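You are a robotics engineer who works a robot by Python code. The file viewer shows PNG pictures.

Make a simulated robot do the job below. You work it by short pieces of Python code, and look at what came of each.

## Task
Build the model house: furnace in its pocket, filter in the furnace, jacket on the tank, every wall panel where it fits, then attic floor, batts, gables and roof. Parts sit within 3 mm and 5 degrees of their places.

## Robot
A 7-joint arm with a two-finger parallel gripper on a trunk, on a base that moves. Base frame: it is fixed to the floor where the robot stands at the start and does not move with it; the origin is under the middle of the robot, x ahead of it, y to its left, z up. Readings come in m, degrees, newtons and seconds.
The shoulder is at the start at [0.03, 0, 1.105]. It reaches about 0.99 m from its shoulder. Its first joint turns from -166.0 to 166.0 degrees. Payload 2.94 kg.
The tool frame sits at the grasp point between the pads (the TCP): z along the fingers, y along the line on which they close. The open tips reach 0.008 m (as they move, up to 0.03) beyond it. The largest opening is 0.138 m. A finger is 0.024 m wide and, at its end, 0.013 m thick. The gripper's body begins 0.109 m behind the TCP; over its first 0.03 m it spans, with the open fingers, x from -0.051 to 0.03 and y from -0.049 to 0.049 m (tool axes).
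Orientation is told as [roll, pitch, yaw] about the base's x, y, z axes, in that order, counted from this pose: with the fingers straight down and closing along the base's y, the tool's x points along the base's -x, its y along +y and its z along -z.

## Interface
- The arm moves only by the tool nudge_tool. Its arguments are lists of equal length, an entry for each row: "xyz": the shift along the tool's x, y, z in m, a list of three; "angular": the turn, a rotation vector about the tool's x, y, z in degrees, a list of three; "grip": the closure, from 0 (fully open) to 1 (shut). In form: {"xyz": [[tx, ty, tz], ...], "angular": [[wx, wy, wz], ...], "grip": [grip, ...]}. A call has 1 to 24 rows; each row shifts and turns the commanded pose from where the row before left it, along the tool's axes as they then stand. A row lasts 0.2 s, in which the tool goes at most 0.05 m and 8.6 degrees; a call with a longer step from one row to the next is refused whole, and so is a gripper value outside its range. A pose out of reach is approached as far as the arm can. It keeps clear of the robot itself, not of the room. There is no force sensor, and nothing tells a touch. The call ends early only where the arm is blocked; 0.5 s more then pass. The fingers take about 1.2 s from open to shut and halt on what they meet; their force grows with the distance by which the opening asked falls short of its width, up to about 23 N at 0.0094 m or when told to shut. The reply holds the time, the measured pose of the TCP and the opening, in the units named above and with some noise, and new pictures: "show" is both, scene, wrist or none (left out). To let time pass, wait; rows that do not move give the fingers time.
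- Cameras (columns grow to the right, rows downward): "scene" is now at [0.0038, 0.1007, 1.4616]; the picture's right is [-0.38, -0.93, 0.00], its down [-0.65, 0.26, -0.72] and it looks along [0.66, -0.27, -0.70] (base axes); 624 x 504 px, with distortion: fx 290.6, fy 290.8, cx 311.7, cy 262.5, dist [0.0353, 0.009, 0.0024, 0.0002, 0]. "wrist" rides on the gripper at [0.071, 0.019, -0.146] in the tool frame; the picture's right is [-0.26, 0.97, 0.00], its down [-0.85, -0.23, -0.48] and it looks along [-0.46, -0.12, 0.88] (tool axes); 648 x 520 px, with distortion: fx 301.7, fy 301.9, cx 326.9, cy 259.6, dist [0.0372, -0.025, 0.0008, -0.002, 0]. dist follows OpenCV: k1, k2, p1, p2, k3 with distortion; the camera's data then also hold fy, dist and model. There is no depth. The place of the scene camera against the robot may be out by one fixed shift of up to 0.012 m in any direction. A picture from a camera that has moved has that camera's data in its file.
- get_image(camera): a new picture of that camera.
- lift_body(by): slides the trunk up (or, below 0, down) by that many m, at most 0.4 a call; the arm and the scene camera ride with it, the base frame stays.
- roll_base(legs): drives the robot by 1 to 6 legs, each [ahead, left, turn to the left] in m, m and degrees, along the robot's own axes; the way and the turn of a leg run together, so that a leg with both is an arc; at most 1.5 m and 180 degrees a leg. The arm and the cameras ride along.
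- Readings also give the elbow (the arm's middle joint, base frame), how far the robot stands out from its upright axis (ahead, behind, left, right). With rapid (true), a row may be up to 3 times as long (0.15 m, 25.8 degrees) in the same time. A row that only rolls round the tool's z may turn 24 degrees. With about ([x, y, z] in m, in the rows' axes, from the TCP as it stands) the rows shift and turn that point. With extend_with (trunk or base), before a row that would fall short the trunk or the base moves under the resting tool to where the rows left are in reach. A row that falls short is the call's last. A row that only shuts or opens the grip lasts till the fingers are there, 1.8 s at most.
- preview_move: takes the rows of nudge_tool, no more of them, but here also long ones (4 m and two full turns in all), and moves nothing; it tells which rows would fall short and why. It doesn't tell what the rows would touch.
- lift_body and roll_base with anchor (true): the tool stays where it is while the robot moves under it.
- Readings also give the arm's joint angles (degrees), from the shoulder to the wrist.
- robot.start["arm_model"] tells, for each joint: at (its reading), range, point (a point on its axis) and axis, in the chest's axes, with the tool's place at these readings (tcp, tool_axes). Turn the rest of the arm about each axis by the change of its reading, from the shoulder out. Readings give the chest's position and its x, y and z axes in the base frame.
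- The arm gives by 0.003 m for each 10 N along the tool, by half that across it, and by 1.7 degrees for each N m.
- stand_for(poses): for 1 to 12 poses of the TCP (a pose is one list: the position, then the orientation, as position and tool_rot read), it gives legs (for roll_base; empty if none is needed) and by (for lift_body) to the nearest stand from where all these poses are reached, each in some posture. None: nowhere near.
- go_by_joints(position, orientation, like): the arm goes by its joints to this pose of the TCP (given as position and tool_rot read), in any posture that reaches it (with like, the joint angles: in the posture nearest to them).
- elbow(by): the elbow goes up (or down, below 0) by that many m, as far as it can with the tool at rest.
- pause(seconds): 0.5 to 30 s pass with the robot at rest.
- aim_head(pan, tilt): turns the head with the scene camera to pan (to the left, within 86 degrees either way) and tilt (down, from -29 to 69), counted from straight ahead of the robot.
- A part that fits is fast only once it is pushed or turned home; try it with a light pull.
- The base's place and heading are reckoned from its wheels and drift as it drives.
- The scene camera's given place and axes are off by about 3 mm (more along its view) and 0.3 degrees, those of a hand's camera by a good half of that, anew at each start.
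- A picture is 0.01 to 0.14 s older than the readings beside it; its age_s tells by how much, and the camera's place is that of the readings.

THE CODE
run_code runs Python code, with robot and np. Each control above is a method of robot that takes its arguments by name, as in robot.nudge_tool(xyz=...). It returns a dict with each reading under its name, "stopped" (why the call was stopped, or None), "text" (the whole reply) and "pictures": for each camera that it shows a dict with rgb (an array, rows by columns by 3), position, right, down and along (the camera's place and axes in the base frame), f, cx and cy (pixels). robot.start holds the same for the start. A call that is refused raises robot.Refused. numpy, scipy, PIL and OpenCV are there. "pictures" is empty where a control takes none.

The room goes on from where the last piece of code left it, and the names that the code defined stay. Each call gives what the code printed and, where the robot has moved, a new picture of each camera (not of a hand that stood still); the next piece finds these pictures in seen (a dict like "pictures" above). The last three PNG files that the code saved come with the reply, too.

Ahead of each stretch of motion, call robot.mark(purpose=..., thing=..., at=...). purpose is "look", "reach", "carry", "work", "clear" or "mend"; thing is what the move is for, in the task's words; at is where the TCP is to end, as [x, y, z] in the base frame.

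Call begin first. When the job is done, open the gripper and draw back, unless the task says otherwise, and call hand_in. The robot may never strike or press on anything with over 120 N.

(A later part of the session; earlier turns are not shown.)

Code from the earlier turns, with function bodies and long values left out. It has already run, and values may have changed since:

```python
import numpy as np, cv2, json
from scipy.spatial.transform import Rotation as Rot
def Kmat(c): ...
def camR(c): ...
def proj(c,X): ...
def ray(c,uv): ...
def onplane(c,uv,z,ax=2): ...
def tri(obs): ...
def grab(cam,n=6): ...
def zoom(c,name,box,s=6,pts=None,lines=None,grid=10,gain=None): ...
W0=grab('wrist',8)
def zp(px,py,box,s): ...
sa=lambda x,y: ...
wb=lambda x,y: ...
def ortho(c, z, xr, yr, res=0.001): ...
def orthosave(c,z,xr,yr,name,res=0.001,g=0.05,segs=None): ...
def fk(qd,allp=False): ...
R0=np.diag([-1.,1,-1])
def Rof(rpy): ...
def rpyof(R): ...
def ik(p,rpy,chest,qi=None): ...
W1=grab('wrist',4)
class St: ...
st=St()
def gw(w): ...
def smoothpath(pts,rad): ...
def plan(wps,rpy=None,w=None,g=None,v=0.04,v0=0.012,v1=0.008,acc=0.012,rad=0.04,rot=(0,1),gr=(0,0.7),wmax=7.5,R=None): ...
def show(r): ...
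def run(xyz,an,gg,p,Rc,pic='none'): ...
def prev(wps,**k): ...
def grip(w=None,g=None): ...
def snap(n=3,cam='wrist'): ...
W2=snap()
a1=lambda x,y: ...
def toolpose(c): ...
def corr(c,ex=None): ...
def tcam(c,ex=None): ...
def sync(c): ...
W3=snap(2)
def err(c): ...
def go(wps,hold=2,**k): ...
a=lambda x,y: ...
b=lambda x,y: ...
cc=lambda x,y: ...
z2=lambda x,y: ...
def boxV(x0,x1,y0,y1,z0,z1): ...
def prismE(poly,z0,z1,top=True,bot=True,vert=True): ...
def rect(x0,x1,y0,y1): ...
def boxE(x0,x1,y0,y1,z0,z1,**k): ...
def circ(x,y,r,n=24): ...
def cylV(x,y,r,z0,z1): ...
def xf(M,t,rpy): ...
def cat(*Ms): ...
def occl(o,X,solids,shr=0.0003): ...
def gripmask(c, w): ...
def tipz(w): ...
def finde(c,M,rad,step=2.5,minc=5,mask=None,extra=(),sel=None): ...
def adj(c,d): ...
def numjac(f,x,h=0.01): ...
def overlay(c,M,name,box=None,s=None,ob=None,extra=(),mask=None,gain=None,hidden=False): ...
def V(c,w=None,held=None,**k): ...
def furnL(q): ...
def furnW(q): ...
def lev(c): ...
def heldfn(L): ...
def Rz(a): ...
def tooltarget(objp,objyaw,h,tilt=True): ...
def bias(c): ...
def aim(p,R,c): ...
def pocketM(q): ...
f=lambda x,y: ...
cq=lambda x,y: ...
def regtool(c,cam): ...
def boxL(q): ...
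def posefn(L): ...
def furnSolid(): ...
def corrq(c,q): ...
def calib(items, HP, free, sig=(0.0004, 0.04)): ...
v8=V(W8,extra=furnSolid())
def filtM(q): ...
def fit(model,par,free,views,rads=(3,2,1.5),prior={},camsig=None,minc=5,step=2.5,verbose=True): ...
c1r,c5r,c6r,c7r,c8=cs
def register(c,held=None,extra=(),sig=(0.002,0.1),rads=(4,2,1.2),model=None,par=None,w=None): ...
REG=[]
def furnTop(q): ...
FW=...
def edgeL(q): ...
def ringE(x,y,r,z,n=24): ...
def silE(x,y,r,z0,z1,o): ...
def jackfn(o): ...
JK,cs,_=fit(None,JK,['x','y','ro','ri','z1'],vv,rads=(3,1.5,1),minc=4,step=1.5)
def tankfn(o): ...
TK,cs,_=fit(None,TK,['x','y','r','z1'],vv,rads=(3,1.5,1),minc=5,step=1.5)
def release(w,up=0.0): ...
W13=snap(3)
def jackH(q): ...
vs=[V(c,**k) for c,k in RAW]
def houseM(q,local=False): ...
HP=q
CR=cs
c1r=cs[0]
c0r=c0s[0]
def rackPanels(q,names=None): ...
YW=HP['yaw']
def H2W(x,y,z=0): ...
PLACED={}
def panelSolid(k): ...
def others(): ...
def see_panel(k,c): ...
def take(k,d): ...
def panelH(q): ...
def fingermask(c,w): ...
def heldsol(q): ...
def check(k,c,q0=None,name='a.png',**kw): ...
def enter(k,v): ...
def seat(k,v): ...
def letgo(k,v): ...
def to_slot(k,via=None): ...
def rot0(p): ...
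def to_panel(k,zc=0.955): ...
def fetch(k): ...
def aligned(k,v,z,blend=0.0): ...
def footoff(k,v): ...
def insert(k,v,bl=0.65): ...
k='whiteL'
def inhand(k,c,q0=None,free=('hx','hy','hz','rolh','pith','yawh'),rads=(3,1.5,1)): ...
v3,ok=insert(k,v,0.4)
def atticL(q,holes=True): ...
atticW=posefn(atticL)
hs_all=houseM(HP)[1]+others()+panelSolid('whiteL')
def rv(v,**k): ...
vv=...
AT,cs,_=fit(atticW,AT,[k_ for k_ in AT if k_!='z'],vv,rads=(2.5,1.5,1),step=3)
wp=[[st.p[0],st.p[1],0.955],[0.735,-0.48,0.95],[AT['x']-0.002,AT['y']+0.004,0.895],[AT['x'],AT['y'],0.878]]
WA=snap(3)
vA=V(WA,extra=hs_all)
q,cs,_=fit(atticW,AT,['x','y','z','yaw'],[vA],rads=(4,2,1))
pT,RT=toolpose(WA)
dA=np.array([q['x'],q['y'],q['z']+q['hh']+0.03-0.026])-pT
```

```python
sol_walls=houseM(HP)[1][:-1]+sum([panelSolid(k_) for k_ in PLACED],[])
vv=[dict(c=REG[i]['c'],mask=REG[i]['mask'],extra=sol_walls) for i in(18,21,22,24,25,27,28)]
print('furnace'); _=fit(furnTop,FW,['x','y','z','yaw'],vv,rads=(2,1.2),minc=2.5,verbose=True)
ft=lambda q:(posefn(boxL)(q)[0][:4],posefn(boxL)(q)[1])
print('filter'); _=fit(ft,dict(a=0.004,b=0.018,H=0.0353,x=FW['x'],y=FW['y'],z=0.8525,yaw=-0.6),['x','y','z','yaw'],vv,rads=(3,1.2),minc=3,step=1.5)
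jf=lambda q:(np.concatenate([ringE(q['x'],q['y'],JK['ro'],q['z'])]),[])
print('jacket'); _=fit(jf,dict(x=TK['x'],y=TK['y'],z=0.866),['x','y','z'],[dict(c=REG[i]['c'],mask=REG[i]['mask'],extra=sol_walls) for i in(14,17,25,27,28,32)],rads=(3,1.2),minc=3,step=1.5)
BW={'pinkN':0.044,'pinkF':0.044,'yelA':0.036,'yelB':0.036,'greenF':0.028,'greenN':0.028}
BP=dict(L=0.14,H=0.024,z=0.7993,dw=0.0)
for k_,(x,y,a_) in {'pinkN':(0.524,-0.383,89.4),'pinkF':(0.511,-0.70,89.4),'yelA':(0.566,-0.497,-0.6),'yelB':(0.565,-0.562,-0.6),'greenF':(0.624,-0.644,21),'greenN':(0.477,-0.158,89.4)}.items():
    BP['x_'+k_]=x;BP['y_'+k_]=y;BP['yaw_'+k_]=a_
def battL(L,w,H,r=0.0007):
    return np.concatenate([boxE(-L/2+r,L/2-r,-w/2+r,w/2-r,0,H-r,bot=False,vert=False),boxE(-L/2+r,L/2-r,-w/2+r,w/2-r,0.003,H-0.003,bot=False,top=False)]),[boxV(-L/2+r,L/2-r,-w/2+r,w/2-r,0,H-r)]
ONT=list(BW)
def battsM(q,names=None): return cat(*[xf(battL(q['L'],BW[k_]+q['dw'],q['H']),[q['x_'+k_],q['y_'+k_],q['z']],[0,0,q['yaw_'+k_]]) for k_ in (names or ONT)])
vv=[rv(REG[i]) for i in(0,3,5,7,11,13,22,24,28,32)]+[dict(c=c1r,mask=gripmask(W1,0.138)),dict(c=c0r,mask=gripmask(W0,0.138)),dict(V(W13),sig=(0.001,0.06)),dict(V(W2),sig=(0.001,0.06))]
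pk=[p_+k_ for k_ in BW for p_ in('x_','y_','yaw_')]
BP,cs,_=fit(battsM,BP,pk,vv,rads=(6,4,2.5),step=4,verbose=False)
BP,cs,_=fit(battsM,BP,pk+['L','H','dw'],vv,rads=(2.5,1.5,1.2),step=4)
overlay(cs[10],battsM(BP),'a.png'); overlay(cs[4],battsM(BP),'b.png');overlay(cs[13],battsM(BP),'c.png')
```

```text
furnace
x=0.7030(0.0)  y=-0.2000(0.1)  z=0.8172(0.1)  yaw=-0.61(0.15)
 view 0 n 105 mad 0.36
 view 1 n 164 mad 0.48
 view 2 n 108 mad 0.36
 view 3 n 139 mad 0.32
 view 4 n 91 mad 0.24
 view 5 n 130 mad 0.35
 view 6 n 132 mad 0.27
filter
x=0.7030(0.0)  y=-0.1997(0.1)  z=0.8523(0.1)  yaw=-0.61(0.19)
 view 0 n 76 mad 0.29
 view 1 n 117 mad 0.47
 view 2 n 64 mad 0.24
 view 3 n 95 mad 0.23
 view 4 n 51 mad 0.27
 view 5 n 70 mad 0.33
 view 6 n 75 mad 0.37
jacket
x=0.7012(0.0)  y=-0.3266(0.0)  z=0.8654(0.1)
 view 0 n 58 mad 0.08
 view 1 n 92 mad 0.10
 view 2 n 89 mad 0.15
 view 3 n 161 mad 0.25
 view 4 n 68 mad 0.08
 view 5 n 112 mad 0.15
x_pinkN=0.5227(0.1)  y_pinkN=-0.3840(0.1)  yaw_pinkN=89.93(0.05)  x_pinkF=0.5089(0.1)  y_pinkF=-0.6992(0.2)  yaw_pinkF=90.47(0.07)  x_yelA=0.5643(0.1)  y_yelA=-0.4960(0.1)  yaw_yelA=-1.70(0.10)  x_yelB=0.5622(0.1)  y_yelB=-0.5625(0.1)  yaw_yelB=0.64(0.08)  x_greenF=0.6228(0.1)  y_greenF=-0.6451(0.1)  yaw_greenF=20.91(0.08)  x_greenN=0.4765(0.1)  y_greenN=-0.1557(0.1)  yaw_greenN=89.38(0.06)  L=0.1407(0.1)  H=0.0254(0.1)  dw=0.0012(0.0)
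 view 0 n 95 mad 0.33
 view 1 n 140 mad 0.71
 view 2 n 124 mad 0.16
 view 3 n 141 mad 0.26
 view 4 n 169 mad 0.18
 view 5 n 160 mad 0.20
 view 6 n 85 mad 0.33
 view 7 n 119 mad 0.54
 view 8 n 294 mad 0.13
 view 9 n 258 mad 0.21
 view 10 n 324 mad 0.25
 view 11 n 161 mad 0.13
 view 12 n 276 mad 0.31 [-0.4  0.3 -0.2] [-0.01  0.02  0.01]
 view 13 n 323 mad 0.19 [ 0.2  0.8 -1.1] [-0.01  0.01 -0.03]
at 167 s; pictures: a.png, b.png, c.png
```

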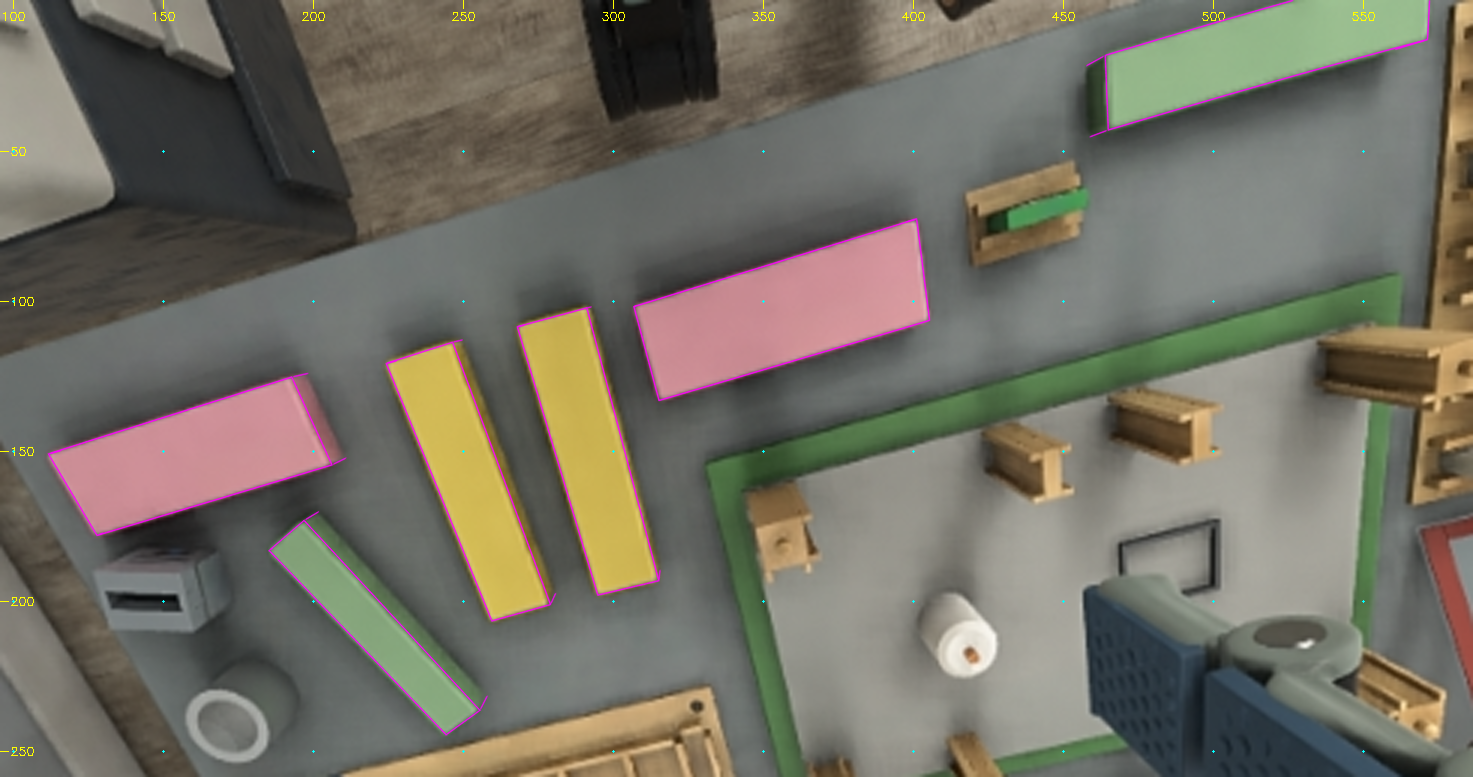

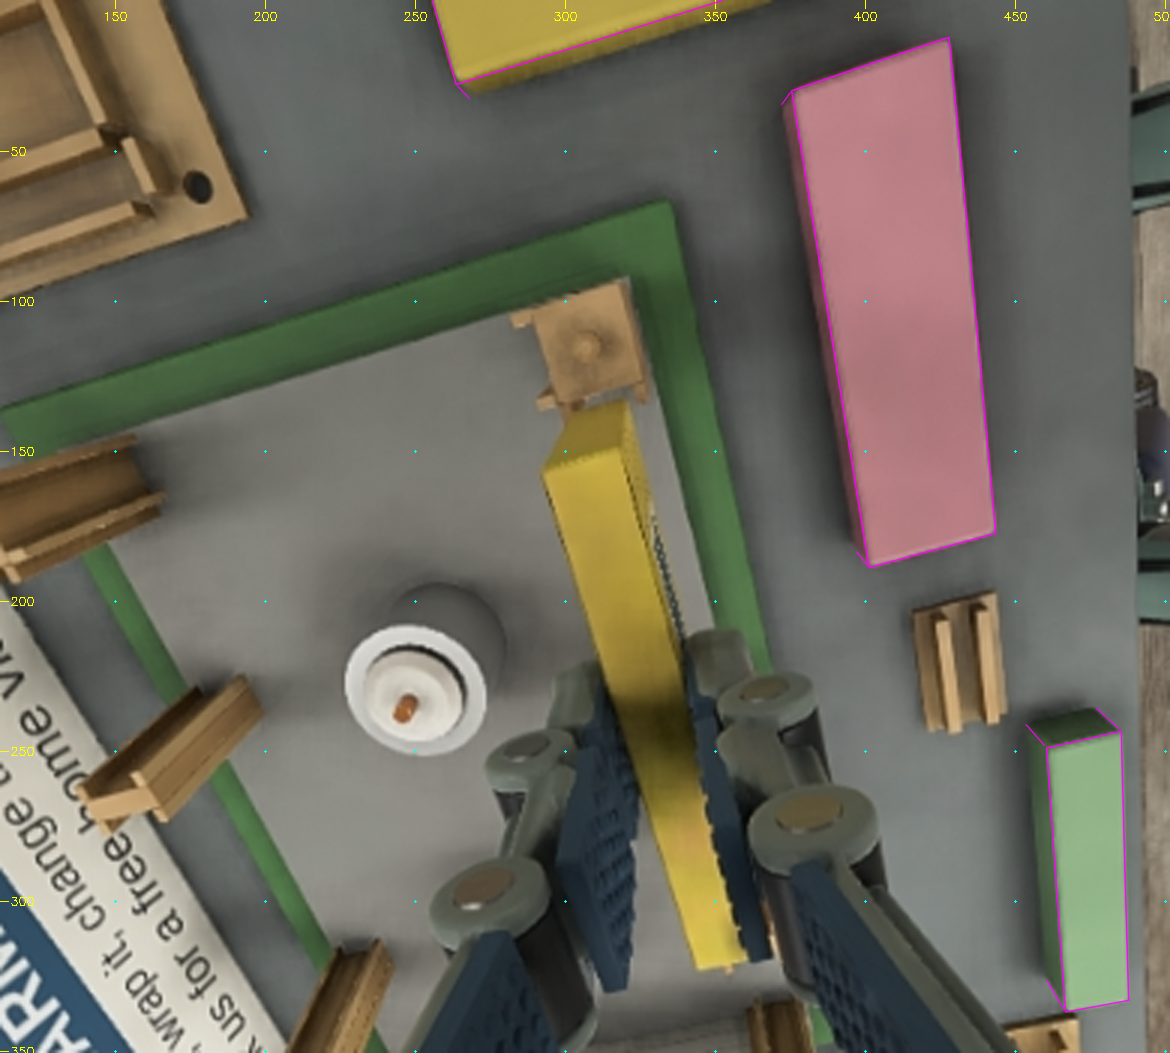

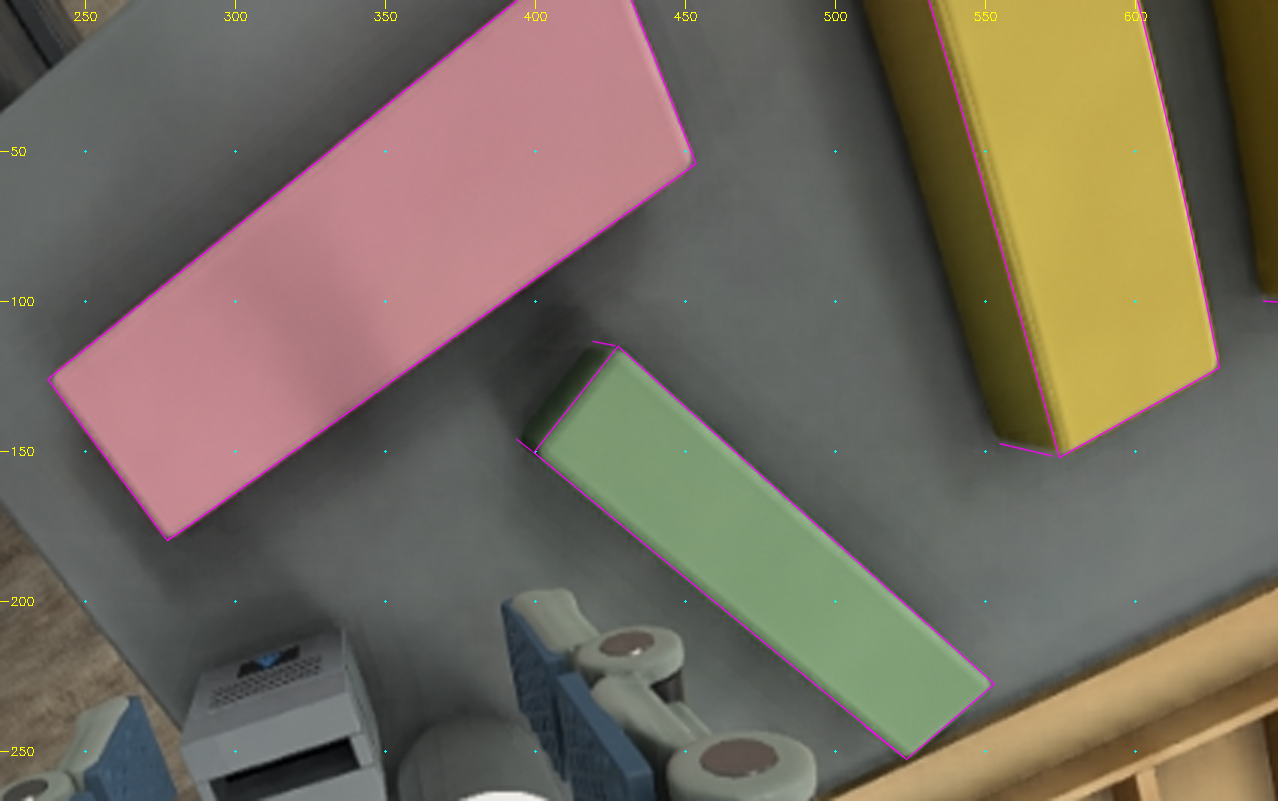

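```python
go([st.p+dA*[0.7,0.7,1]],v=0.014,v0=0.008,v1=0.004,acc=0.006,hold=1)
r=grip(g=1.0); assert 0.011<r['width']<0.016
WA2=snap(2)
atticH=heldfn(atticL)
AH=dict(AT,hx=0,hy=-0.0003,hz=-0.0405,rolh=0,pith=0.3,yawh=0)
AH,_,_=fit(atticH,AH,['hx','hy','hz','rolh','pith','yawh'],[dict(c=lev(WA2),mask=gripmask(WA2,0.014))],rads=(4,2,1),step=4)
robot.mark(purpose="carry",thing="attic floor",at=[HP['x'],HP['y'],0.938])
pH,RH=tooltarget([HP['x'],HP['y'],0.918],YW,AH,False); print(pH,rpyof(RH))
go([[st.p[0]-0.001,st.p[1],0.89],[0.765,-0.628,0.975],[pH[0],pH[1]-0.0003,0.975],[pH[0],pH[1]-0.0003,pH[2]]],R=RH,rad=[0.02,0.012,0.014],v=0.03,v0=0.005,v1=0.004,acc=0.006,hold=3)
WA3=snap(4); err(WA3); SA3=snap(3,'scene')
AH,_,_=fit(atticH,AH,['hx','hy','hz','rolh','pith','yawh'],[dict(c=lev(WA3),mask=gripmask(WA3,0.014))],rads=(4,2,1),step=4)
zoom(WA3,'a.png',(0,0,648,420),2.4,grid=50)
```

```text
rows 6
t 168.1 pos [0.8093, -0.6313, 0.8405] rot [0.1, -0.3, -0.5] w 0.0338 stop None | cmd [ 0.8088 -0.6327  0.8404] [ 0.   0.  -0.6] q [21.4, 73.0, -31.3, 38.4, 31.5, 73.7, -40.6] chest [0.1856, -0.2744, 1.1048]
t 168.8 pos [0.8097, -0.6312, 0.8426] rot [0.1, -0.3, -0.5] w 0.014 stop None | cmd [ 0.8088 -0.6327  0.8404] [ 0.   0.  -0.6] q [21.4, 73.0, -31.3, 38.3, 31.4, 73.7, -40.6] chest [0.1855, -0.2743, 1.1048]
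hx=-0.0008(0.0)  hy=-0.0004(0.0)  hz=-0.0416(0.0)  rolh=-0.17(0.02)  pith=0.35(0.03)  yawh=-0.06(0.01)
 view 0 n 1417 mad 0.12
[ 0.7036043  -0.26078497  0.95958894] [ 0.          0.         -0.52225291]
rows 25
t 174.0 pos [0.7036, -0.2617, 0.9594] rot [0.2, 0.0, -0.7] w 0.014 stop None | cmd [ 0.7036 -0.2611  0.9596] [ 0.    0.   -0.52] q [-31.0, 30.9, -38.9, 100.9, 23.1, 56.2, -16.4] chest [0.1857, -0.2743, 1.1049]
tool [ 0.7033 -0.2597  0.9606] [ 0.28 -0.08 -0.61] err mm [-0.3  1.4  1. ] deg [ 0.28 -0.08 -0.09]
hx=-0.0008(0.0)  hy=-0.0004(0.0)  hz=-0.0416(0.0)  rolh=-0.21(0.02)  pith=0.35(0.03)  yawh=-0.05(0.01)
 view 0 n 1418 mad 0.13
at 174 s; pictures: scene, wrist, a.png
```

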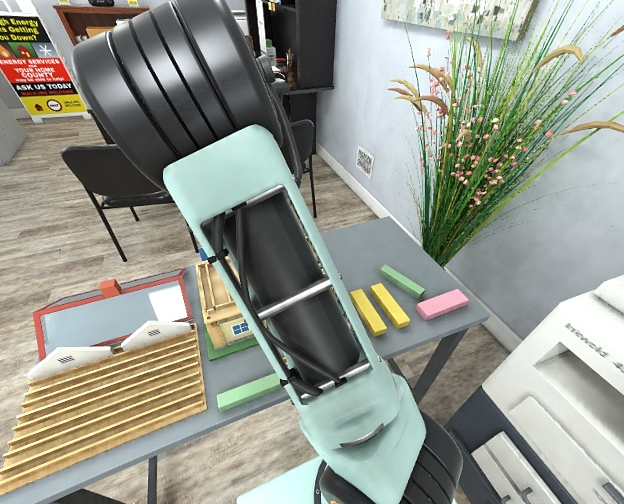

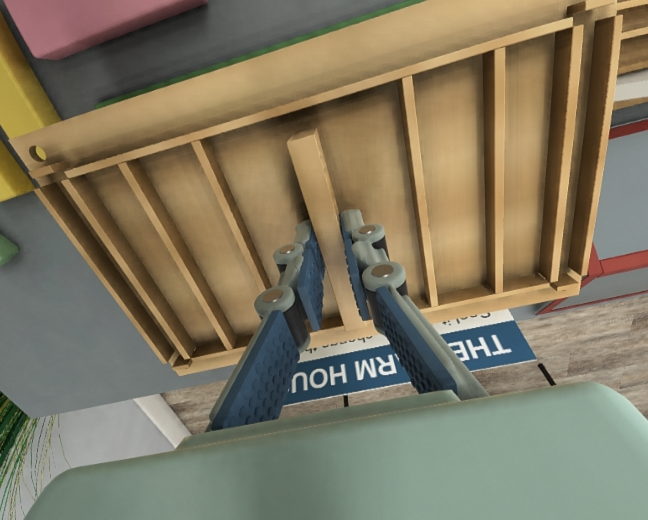

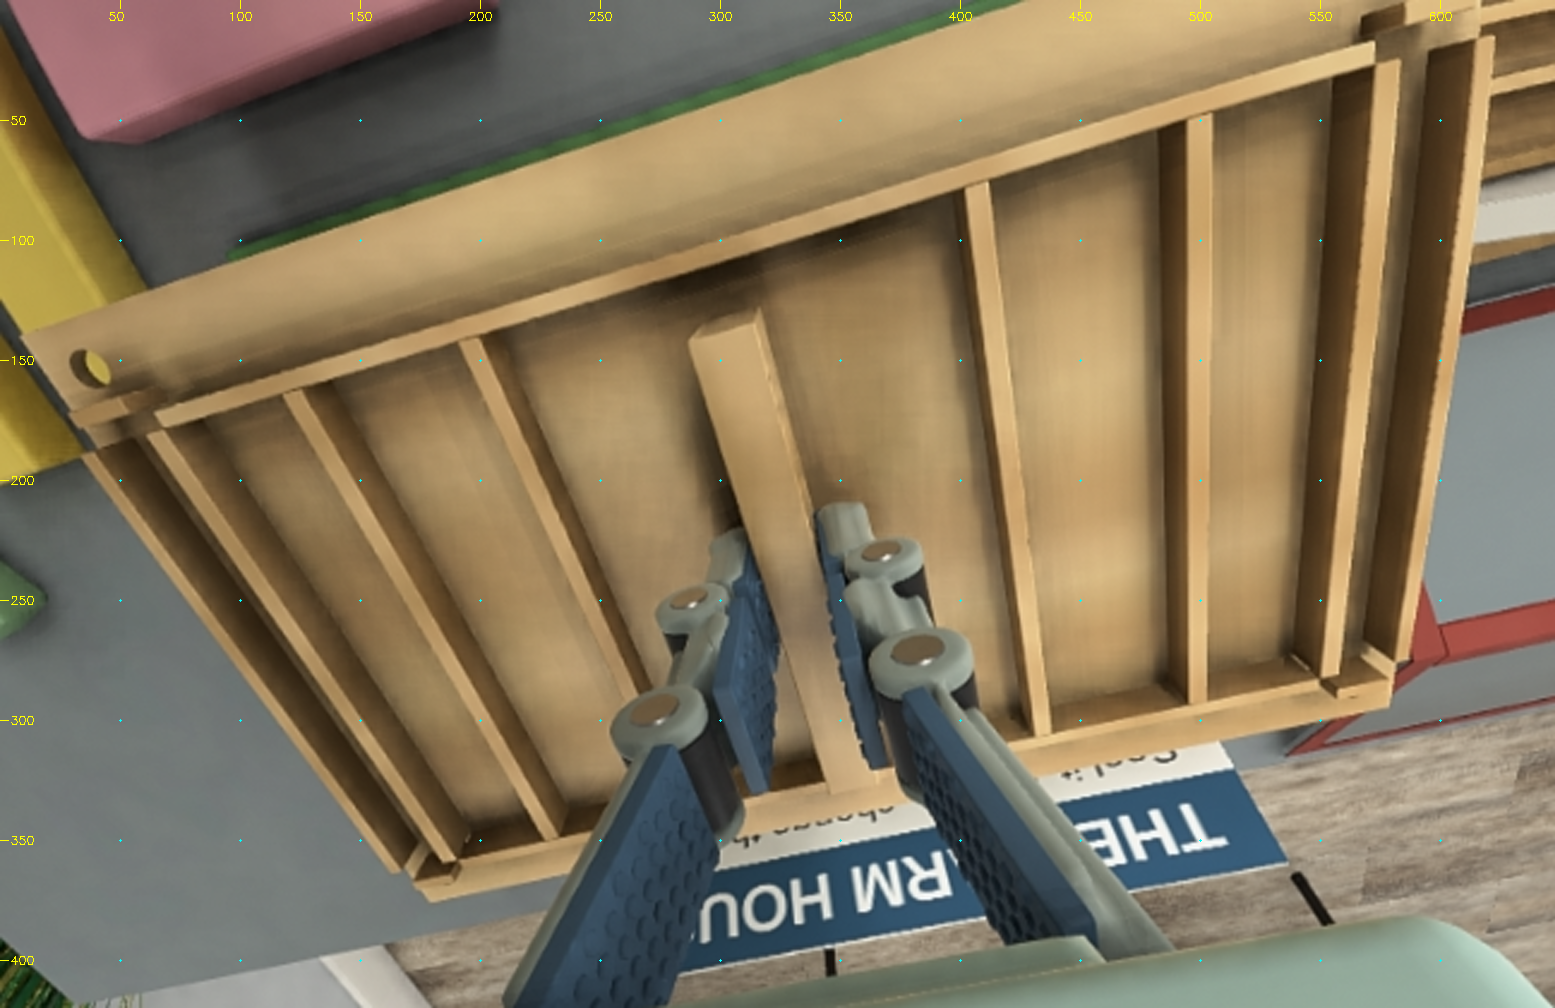

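```python
TR,e=tri([(REG[8]['c'],(134,404)),(REG[28]['c'],(372,358)),(REG[25]['c'],(118,19))]); print(TR,e)
TL,e=tri([(REG[8]['c'],(372,358)),(REG[18]['c'],(243,272)),(REG[21]['c'],(203,345))]); print(TL,e)
BL,e=tri([(REG[18]['c'],(287,226)),(REG[21]['c'],(275,263)),(REG[0]['c'],(215,302))]); print(BL,e)
def signM(q):
    def P(y,f): return [q['x0']+(q['x1']-q['x0'])*f,y,q['z0']+(q['z1']-q['z0'])*f]
    b_=q['b']; f=q['fb']*100
    E=np.array([[P(-b_,1),P(b_,1)],[P(b_,0),P(b_,1)],[P(-b_,0),P(-b_,1)],[P(-b_,f),P(b_,f)],[P(-b_,0),P(b_,0)]])
    return xf((E,[]),[0.88,q['y'],0],[0,0,q['yaw']])
SG=dict(x0=BL[0]-0.88-0.0013,x1=(TR[0]+TL[0])/2-0.88,z0=BL[2],z1=(TR[2]+TL[2])/2,b=(TL[1]-TR[1])/2,y=(TL[1]+TR[1])/2,yaw=YW,fb=0.0056)
vv=[dict(c=REG[i]['c'],mask=REG[i]['mask'],extra=houseM(HP)[1]+(hs_all if i>17 else [])) for i in(0,3,8,10,11,14,17,18,21,25,28)]
SG,cs,_=fit(signM,SG,list(SG),vv,rads=(5,3,1.5,1),prior=dict(fb=0.001),step=4)
overlay(cs[7],signM(SG),'a.png')
def landM(q): return cat(houseM(HP),battsM(BP) if ONT else (np.zeros((0,2,3)),[]),signM(SG))
def atticsol(q): return [V_@R0.T for V_ in atticH(q)[1]]
vL=register(WA3,held=atticsol(AH),extra=hs_all,model=landM,sig=(0.0015,0.07),rads=(3,2,1.2))
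overlay(vL['c'],landM(0),'b.png',(0,0,648,420),2.4,extra=hs_all+xf(atticH(AH),vL['p'],vL['Rl'])[1])
def atticrel(v,q):
    Ra=v['Rl']@Rot.from_euler('xyz',[q['rolh'],q['pith'],q['yawh']],degrees=True).as_matrix(); o=v['p']+v['Rl']@[q['hx'],q['hy'],q['hz']]
    print('centre off mm',((o-H2W(0,0,HP['zt']))*1000).round(1),'rpy',(Rot.from_matrix(Ra).as_euler('xyz',degrees=True)-[0,0,YW]).round(2))
    for sx in(-1,1):
        for sy in(-1,1): print('  hole',sx,sy,((o+Ra@[sx*0.0875,sy*0.15,0]-H2W(sx*0.0875,sy*0.15,HP['zt']))*1000).round(1))
    return o,Ra
o,Ra=atticrel(vL,AH)
print('pin top',tri([(REG[4]['c'],(19,146)),(REG[17]['c'],(309,172))]))
zoom(REG[4]['c'],'c.png',(0,115,75,180),12)
```

```text
[ 0.89261432 -0.41387386  0.89554652] [[-0.1, 0.5], [0.1, -0.9], [-0.8, -0.4]]
[ 0.89106784 -0.1147233   0.90028987] [[0.1, 0.2], [-0.4, -0.2], [0.9, -0.1]]
[ 0.85791142 -0.11473431  0.80695484] [[0.8, -0.5], [-1.3, 1.2], [0.2, -0.5]]
x0=-0.0220(0.1)  x1=0.0121(0.1)  z0=0.8042(0.2)  z1=0.8984(0.1)  b=0.1501(0.1)  y=-0.2631(0.1)  yaw=-0.59(0.02)  fb=0.0058(0.0)
 view 0 n 218 mad 0.08
 view 1 n 172 mad 0.08
 view 2 n 69 mad 0.08
 view 3 n 53 mad 0.12
 view 4 n 177 mad 0.14
 view 5 n 76 mad 0.08
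 view 6 n 97 mad 0.20
 view 7 n 220 mad 0.07
 view 8 n 91 mad 0.17
 view 9 n 187 mad 0.17
 view 10 n 93 mad 0.16
 view 0 n 314 mad 0.18 [ 0.5 -1.5 -0.6] [-0.    0.01  0.01]
 tool [ 0.7037 -0.2612  0.9599] [ 0.28 -0.07 -0.6 ] vs cmd mm [ 0.1 -0.1  0.4] [ 0.28 -0.07 -0.08]
centre off mm [ 0.2 -0.2 20.5] rpy [ 0.07  0.28 -0.07]
  hole -1 -1 [-0.  -0.1 20.8]
  hole -1 1 [ 0.4 -0.1 21.1]
  hole 1 -1 [-0.  -0.3 19.9]
  hole 1 1 [ 0.4 -0.3 20.3]
pin top (array([ 0.78822617, -0.41306032,  0.90592732]), [[0.3, 2.1], [0.1, -1.5]])
at 174 s; pictures: a.png, b.png, c.png
```

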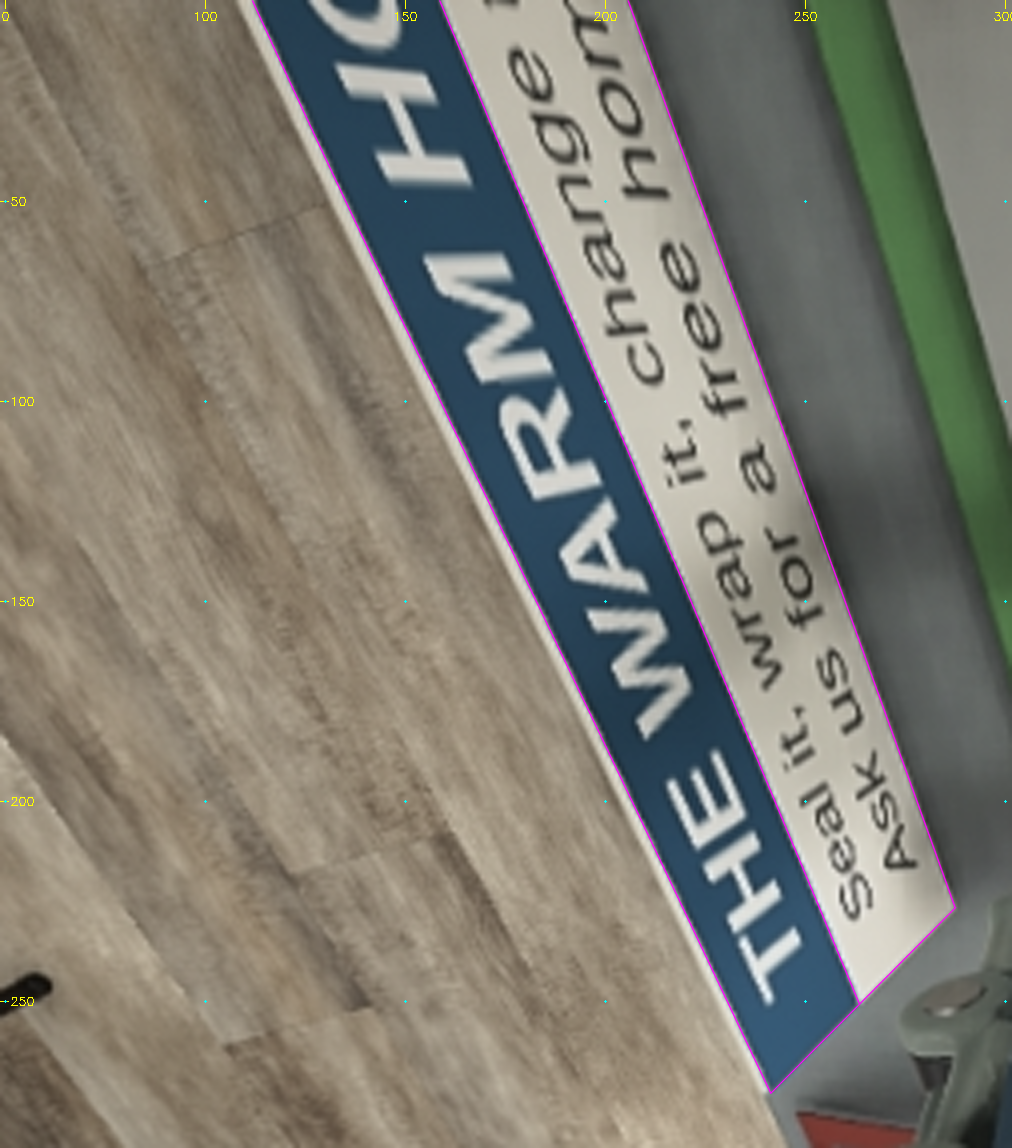

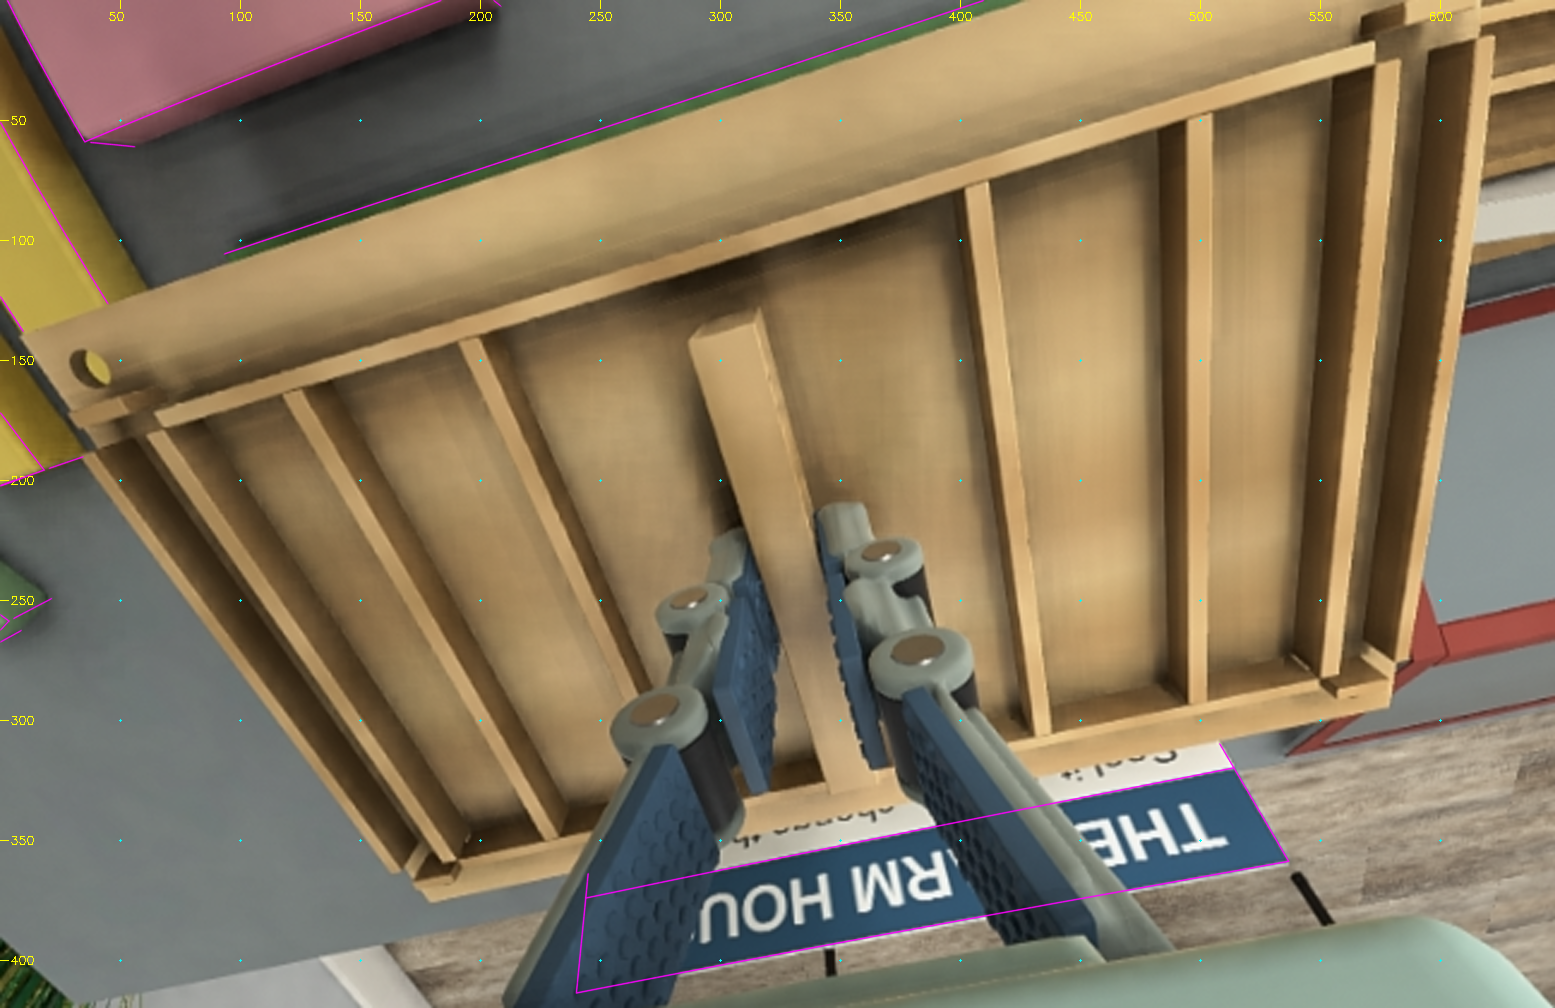

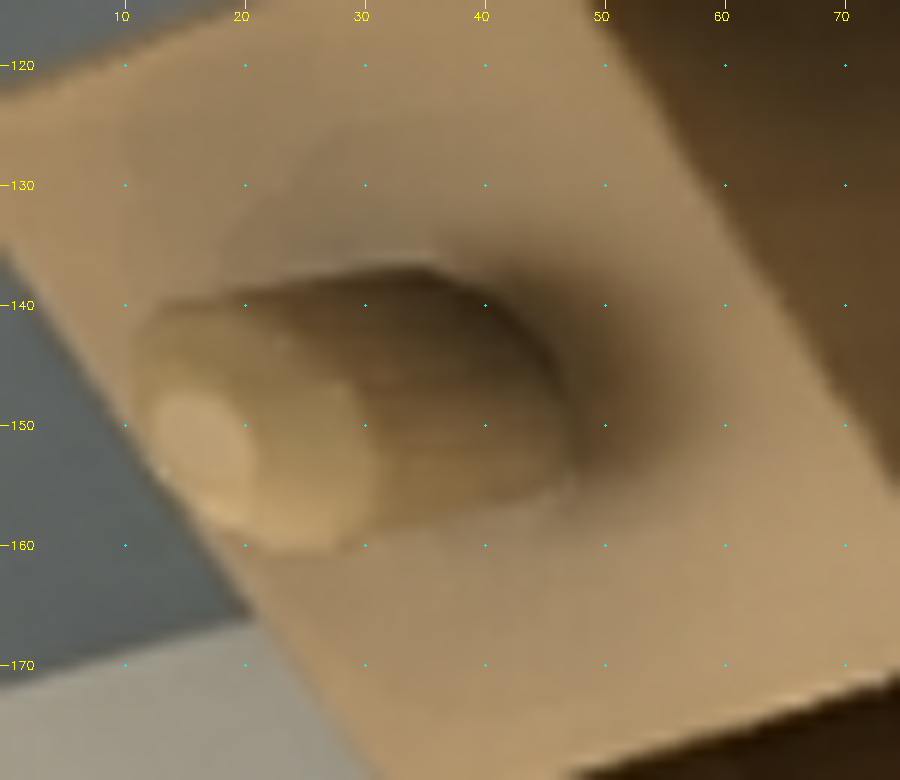

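```python
go([st.p+[-0.0001,0.0001,-0.0212]],v=0.004,v0=0.003,v1=0.002,acc=0.001,hold=2)
WA4=snap(3)
q,_,_=fit(atticH,AH,['hx','hy','hz','rolh','pith','yawh'],[dict(c=lev(WA4),mask=gripmask(WA4,0.014))],rads=(3,2,1),step=4)
vL=register(WA4,held=atticsol(q),extra=hs_all,model=landM,sig=(0.0015,0.07),rads=(3,2,1.2))
o,Ra=atticrel(vL,q)
zoom(WA4,'a.png',(0,110,110,200),9)
```

```text
rows 9
t 175.9 pos [0.7032, -0.2607, 0.9408] rot [0.2, -0.3, -0.6] w 0.014 stop None | cmd [ 0.7035 -0.261   0.9384] [ 0.    0.   -0.52] q [-30.1, 32.4, -37.6, 102.1, 24.3, 53.5, -17.3] chest [0.1854, -0.2744, 1.1049]
hx=-0.0008(0.0)  hy=-0.0004(0.0)  hz=-0.0416(0.0)  rolh=-0.28(0.02)  pith=0.26(0.03)  yawh=-0.05(0.01)
 view 0 n 1420 mad 0.13
 view 0 n 305 mad 0.27 [1.2 0.5 0.4] [ 0.03  0.07 -0.08]
 tool [ 0.7043 -0.2604  0.9403] [ 0.17 -0.14 -0.69] vs cmd mm [0.8 0.6 1.9] [ 0.17 -0.14 -0.16]
centre off mm [0.8 0.5 0.8] rpy [-0.11  0.12 -0.16]
  hole -1 -1 [0.4 0.7 1.3]
  hole -1 1 [1.2 0.7 0.7]
  hole 1 -1 [0.4 0.2 1. ]
  hole 1 1 [1.2 0.2 0.4]
at 176 s; pictures: scene, wrist, a.png
```

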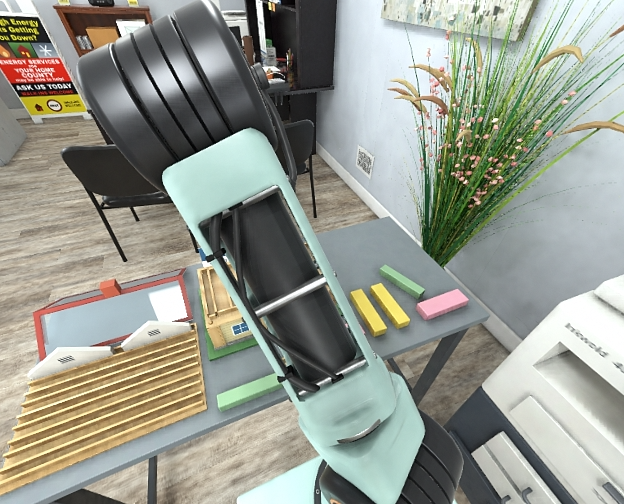

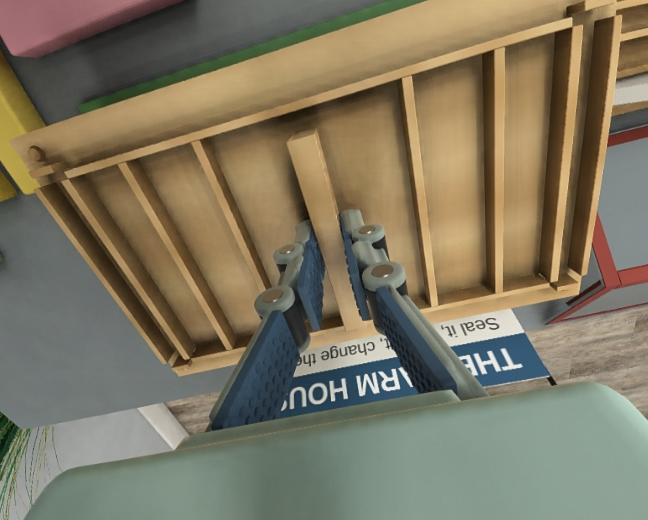

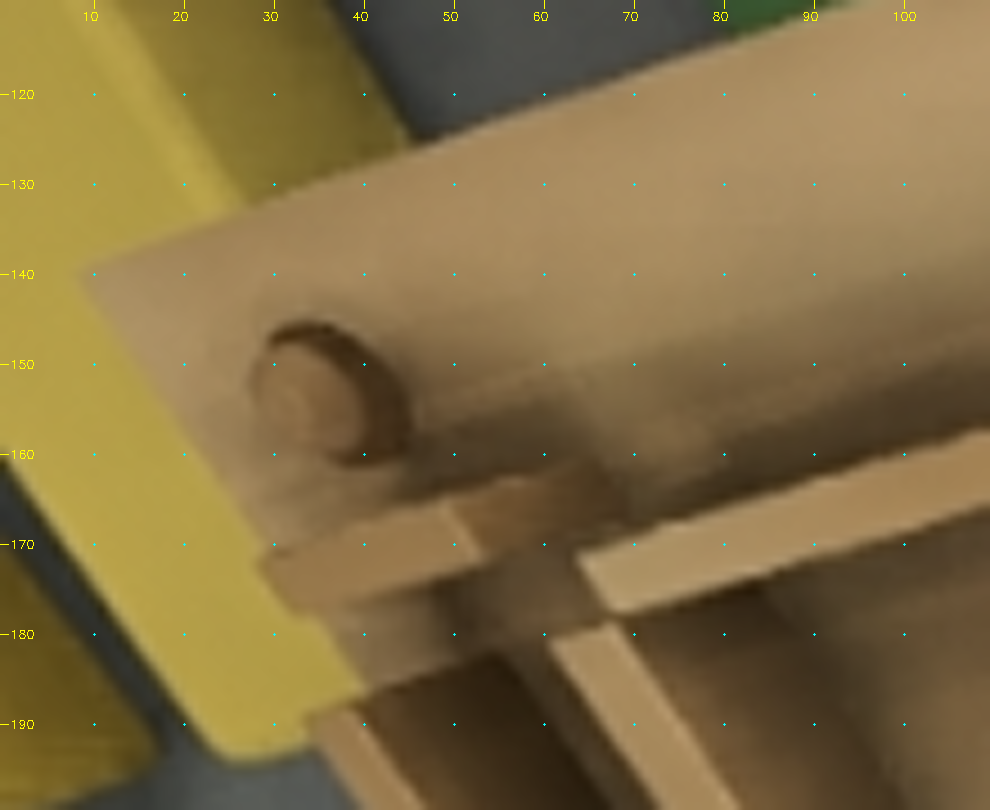

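```python
import itertools
def rboxSil(L,w,H,rho,o,bottom=True):
    # silhouette edges of a rounded box (base at z 0) seen from o; hidden ones collapse to a point
    h=np.array([L/2-rho,w/2-rho,H/2-rho]); o=np.array(o)-[0,0,H/2]; E=[]
    for ax_ in range(3):
        i,j=[a_ for a_ in range(3) if a_!=ax_]
        for si,sj in itertools.product((-1,1),(-1,1)):
            c=np.zeros(3); c[i]=si*h[i]; c[j]=sj*h[j]; d=np.array([o[i]-c[i],o[j]-c[j]]); D=np.linalg.norm(d); th=np.arctan2(d[1],d[0]); al=np.arccos(min(rho/D,1))
            ns=[np.array([np.cos(th+s*al),np.sin(th+s*al)]) for s in(-1,1)]; sc_=[min(n[0]*si,n[1]*sj) for n in ns]; n=ns[int(np.argmax(sc_))]
            c[i]+=rho*n[0]; c[j]+=rho*n[1]; e=np.zeros(3); e[ax_]=h[ax_]
            on=max(sc_)>-0.02 and (bottom or not(j==2 and sj==-1))
            E.append([c-e,c+e] if on else [c-e*1e-4,c+e*1e-4])
    return np.array(E)+[0,0,H/2]
def battAt(k_,q,t,R,o,bottom=True):
    w=BW[k_]+q['dw']; E=rboxSil(q['L'],w,q['H'],q['rho'],R.T@(np.array(o)-t),bottom)
    return xf((E,[boxV(-q['L']/2+.0012,q['L']/2-.0012,-w/2+.0012,w/2-.0012,0.001,q['H']-.0012)]),t,R)
def battsfn(c,names=None):
    return lambda q: cat(*[battAt(k_,q,np.array([q['x_'+k_],q['y_'+k_],q['z']]),Rz(q['yaw_'+k_]),c['position'],False) for k_ in (names or ONT)])
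vv=[rv(REG[i]) for i in(0,3,4,5,7,11,13,22,24,28,32)]+[dict(c=c1r,mask=gripmask(W1,0.138)),dict(c=c0r,mask=gripmask(W0,0.138)),dict(V(W13),sig=(0.001,0.06)),dict(V(W2),sig=(0.001,0.06)),dict(V(W3),sig=(0.001,0.06)),dict(c=c8,mask=v8['mask'],sig=(0.0005,0.05))]
for v_ in vv: v_['fn']=battsfn(v_['c'])
BQ=dict(BP,L=0.14,dw=0.0,H=0.026,rho=0.0025)
BQ,cs,_=fit(None,BQ,pk+['L','H','dw','rho'],vv,rads=(2.5,1.5,1.2),step=4)
overlay(cs[14],vv[14]['fn'](BQ),'a.png'); overlay(cs[6],vv[6]['fn'](BQ),'b.png')
```

```text
x_pinkN=0.5228(0.1)  y_pinkN=-0.3840(0.1)  yaw_pinkN=89.89(0.07)  x_pinkF=0.5090(0.1)  y_pinkF=-0.6993(0.2)  yaw_pinkF=90.53(0.06)  x_yelA=0.5642(0.1)  y_yelA=-0.4959(0.1)  yaw_yelA=-1.63(0.14)  x_yelB=0.5621(0.1)  y_yelB=-0.5623(0.1)  yaw_yelB=0.59(0.12)  x_greenF=0.6227(0.2)  y_greenF=-0.6450(0.2)  yaw_greenF=20.95(0.07)  x_greenN=0.4767(0.1)  y_greenN=-0.1562(0.1)  yaw_greenN=89.19(0.08)  L=0.1396(0.1)  H=0.0269(0.2)  dw=0.0002(0.1)  rho=0.0031(0.3)
 view 0 n 53 mad 0.38
 view 1 n 86 mad 0.67
 view 2 n 21 mad 0.13
 view 3 n 63 mad 0.08
 view 4 n 73 mad 0.08
 view 5 n 87 mad 0.11
 view 6 n 86 mad 0.11
 view 7 n 40 mad 0.22
 view 8 n 58 mad 0.48
 view 9 n 145 mad 0.11
 view 10 n 126 mad 0.19
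 view 11 n 202 mad 0.13
 view 12 n 72 mad 0.07
 view 13 n 151 mad 0.09 [-0.8  0.9 -0.7] [-0.03  0.01 -0.01]
 view 14 n 259 mad 0.10 [ 0.1  0.7 -0.9] [ 0.01 -0.01  0.02]
 view 15 n 172 mad 0.06 [-0.3  0.7  0.2] [ 0.03 -0.03  0.02]
 view 16 n 55 mad 0.04 [-0.4 -0.4 -0.1] [-0.01  0.02 -0.  ]
at 176 s; pictures: a.png, b.png
```

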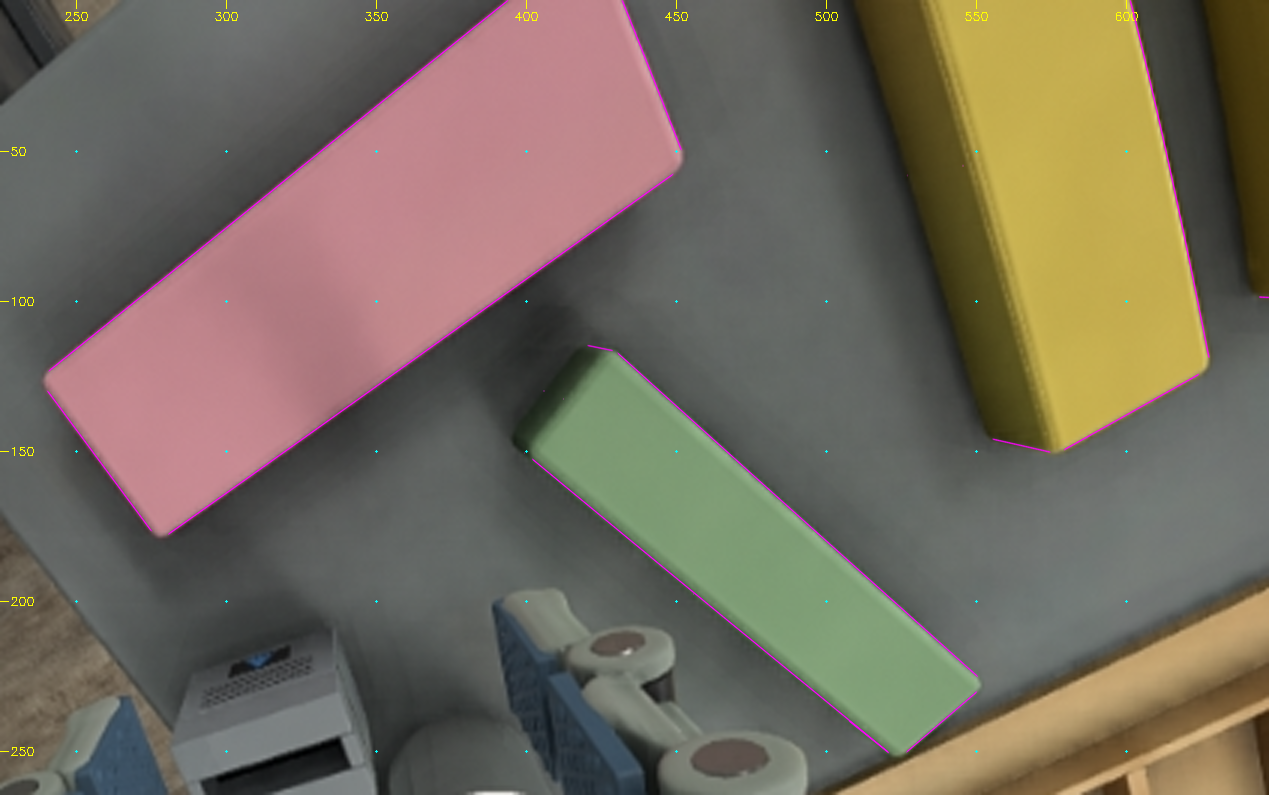

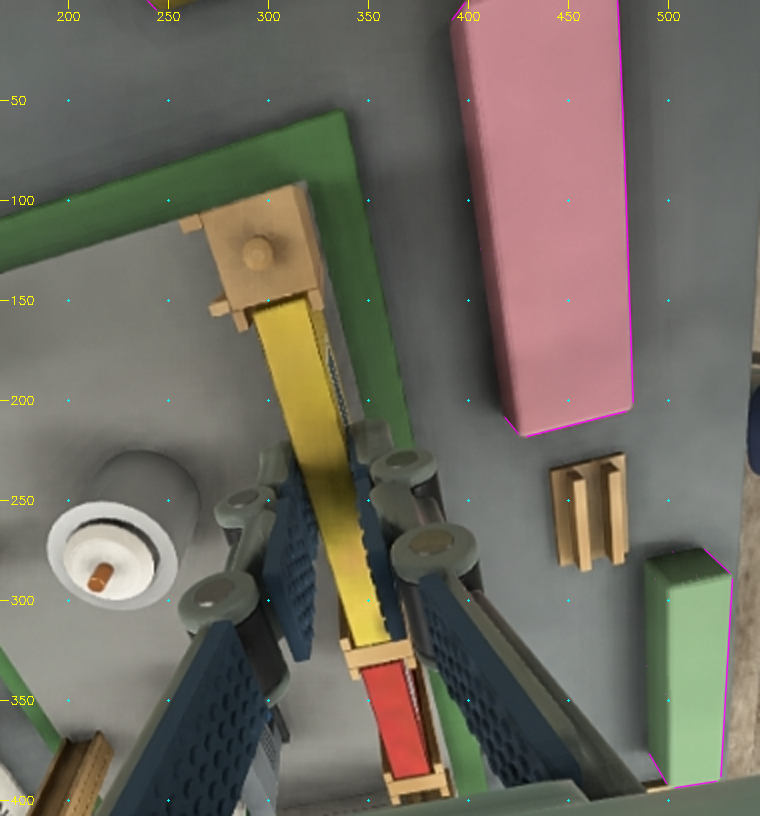

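```python
BQ.update(L=0.1398,dw=0.0001,rho=0.003,z=0.7988,H=0.0274)
ATP=dict(AT,x=0.7036,y=-0.2607,z=0.8986,yaw=-0.72)
def A2W(x,y,z=0): return np.array([ATP['x'],ATP['y'],ATP['z']+ATP['tp']])+Rz(ATP['yaw'])@[x,y,z]
BAY={'yelA':-0.077,'yelB':0.077,'greenF':-0.116,'greenN':0.116,'pinkF':-0.030,'pinkN':0.030}
BIN={}
def battsolid(k_): return battAt(k_,BQ,A2W(0,BAY[k_]),Rz(ATP['yaw']),[0,0,2])[1]
def to_batt(k_,yaw,ow,zc=0.985,wps=None,rot=(0.12,0.9)):
    x,y=BQ['x_'+k_],BQ['y_'+k_]; robot.mark(purpose="reach",thing="batt",at=[x,y,0.846])
    go((wps or [[st.p[0],st.p[1],zc],[x,y,zc]])+[[x,y,0.876]],rpy=[0,0,yaw],w=ow,rad=[0.02]+[0.07]*(len(wps or [0,0])-1),rot=rot,gr=(0.15,0.75),v=0.046,v0=0.01,v1=0.005,wmax=8.4)
    c=snap(3); err(c); return c
def see_batt(k_,c,depth):
    v=V(c,extra=houseM(HP)[1]+atticW(ATP)[1]+others()); f=battsfn(v['c'],[k_])
    q,_,ob=fit(f,BQ,['x_'+k_,'y_'+k_,'yaw_'+k_,'z'],[v],rads=(5,2,1.2),step=2,prior=dict(z=0.001))
    pT,RT=toolpose(c); d=np.array([q['x_'+k_],q['y_'+k_],q['z']+q['H']-depth+tipz(BW[k_])])-pT
    dy=(q['yaw_'+k_]-rpyof(RT)[2]+90)%180-90
    print('delta mm',(d*1000).round(1),'dyaw %.2f'%dy,'moved mm',round((q['x_'+k_]-BQ['x_'+k_])*1000,1),round((q['y_'+k_]-BQ['y_'+k_])*1000,1))
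    overlay(v['c'],f(q),'a.png',(180,40,480,380),3); return d,dy
robot.mark(purpose="clear",thing="attic floor",at=[st.p[0],st.p[1],0.98])
release(0.03,0.001)
k='yelA'; c=to_batt(k,BQ['yaw_'+k],0.052); d,dy=see_batt(k,c,0.011)
```

```text
t 176.6 pos [0.7032, -0.2607, 0.9408] rot [-0.3, 0.0, -0.6] w 0.0297 stop None | cmd [ 0.7035 -0.261   0.9394] [ 0.    0.   -0.52] q [-30.5, 32.6, -37.8, 102.0, 23.9, 53.6, -16.8] chest [0.1856, -0.2744, 1.1049]
rows 15
t 179.7 pos [0.5643, -0.4966, 0.8771] rot [0.1, -0.2, -1.8] w 0.0522 stop None | cmd [ 0.5642 -0.4959  0.876 ] [ 0.    0.   -1.63] q [0.5, 30.6, -38.2, 119.6, 30.2, 39.4, -57.0] chest [0.1849, -0.2739, 1.1045]
tool [ 0.5653 -0.4958  0.8761] [ 0.15 -0.11 -1.76] err mm [1.1 0.1 0.1] deg [ 0.14 -0.12 -0.12]
x_yelA=0.5645(0.1)  y_yelA=-0.4960(0.0)  yaw_yelA=-1.63(0.07)  z=0.7980(0.3)
 view 0 n 231 mad 0.08
delta mm [ -0.8  -0.2 -32.4] dyaw 0.12 moved mm 0.3 -0.1
at 180 s; pictures: scene, wrist, a.png
```

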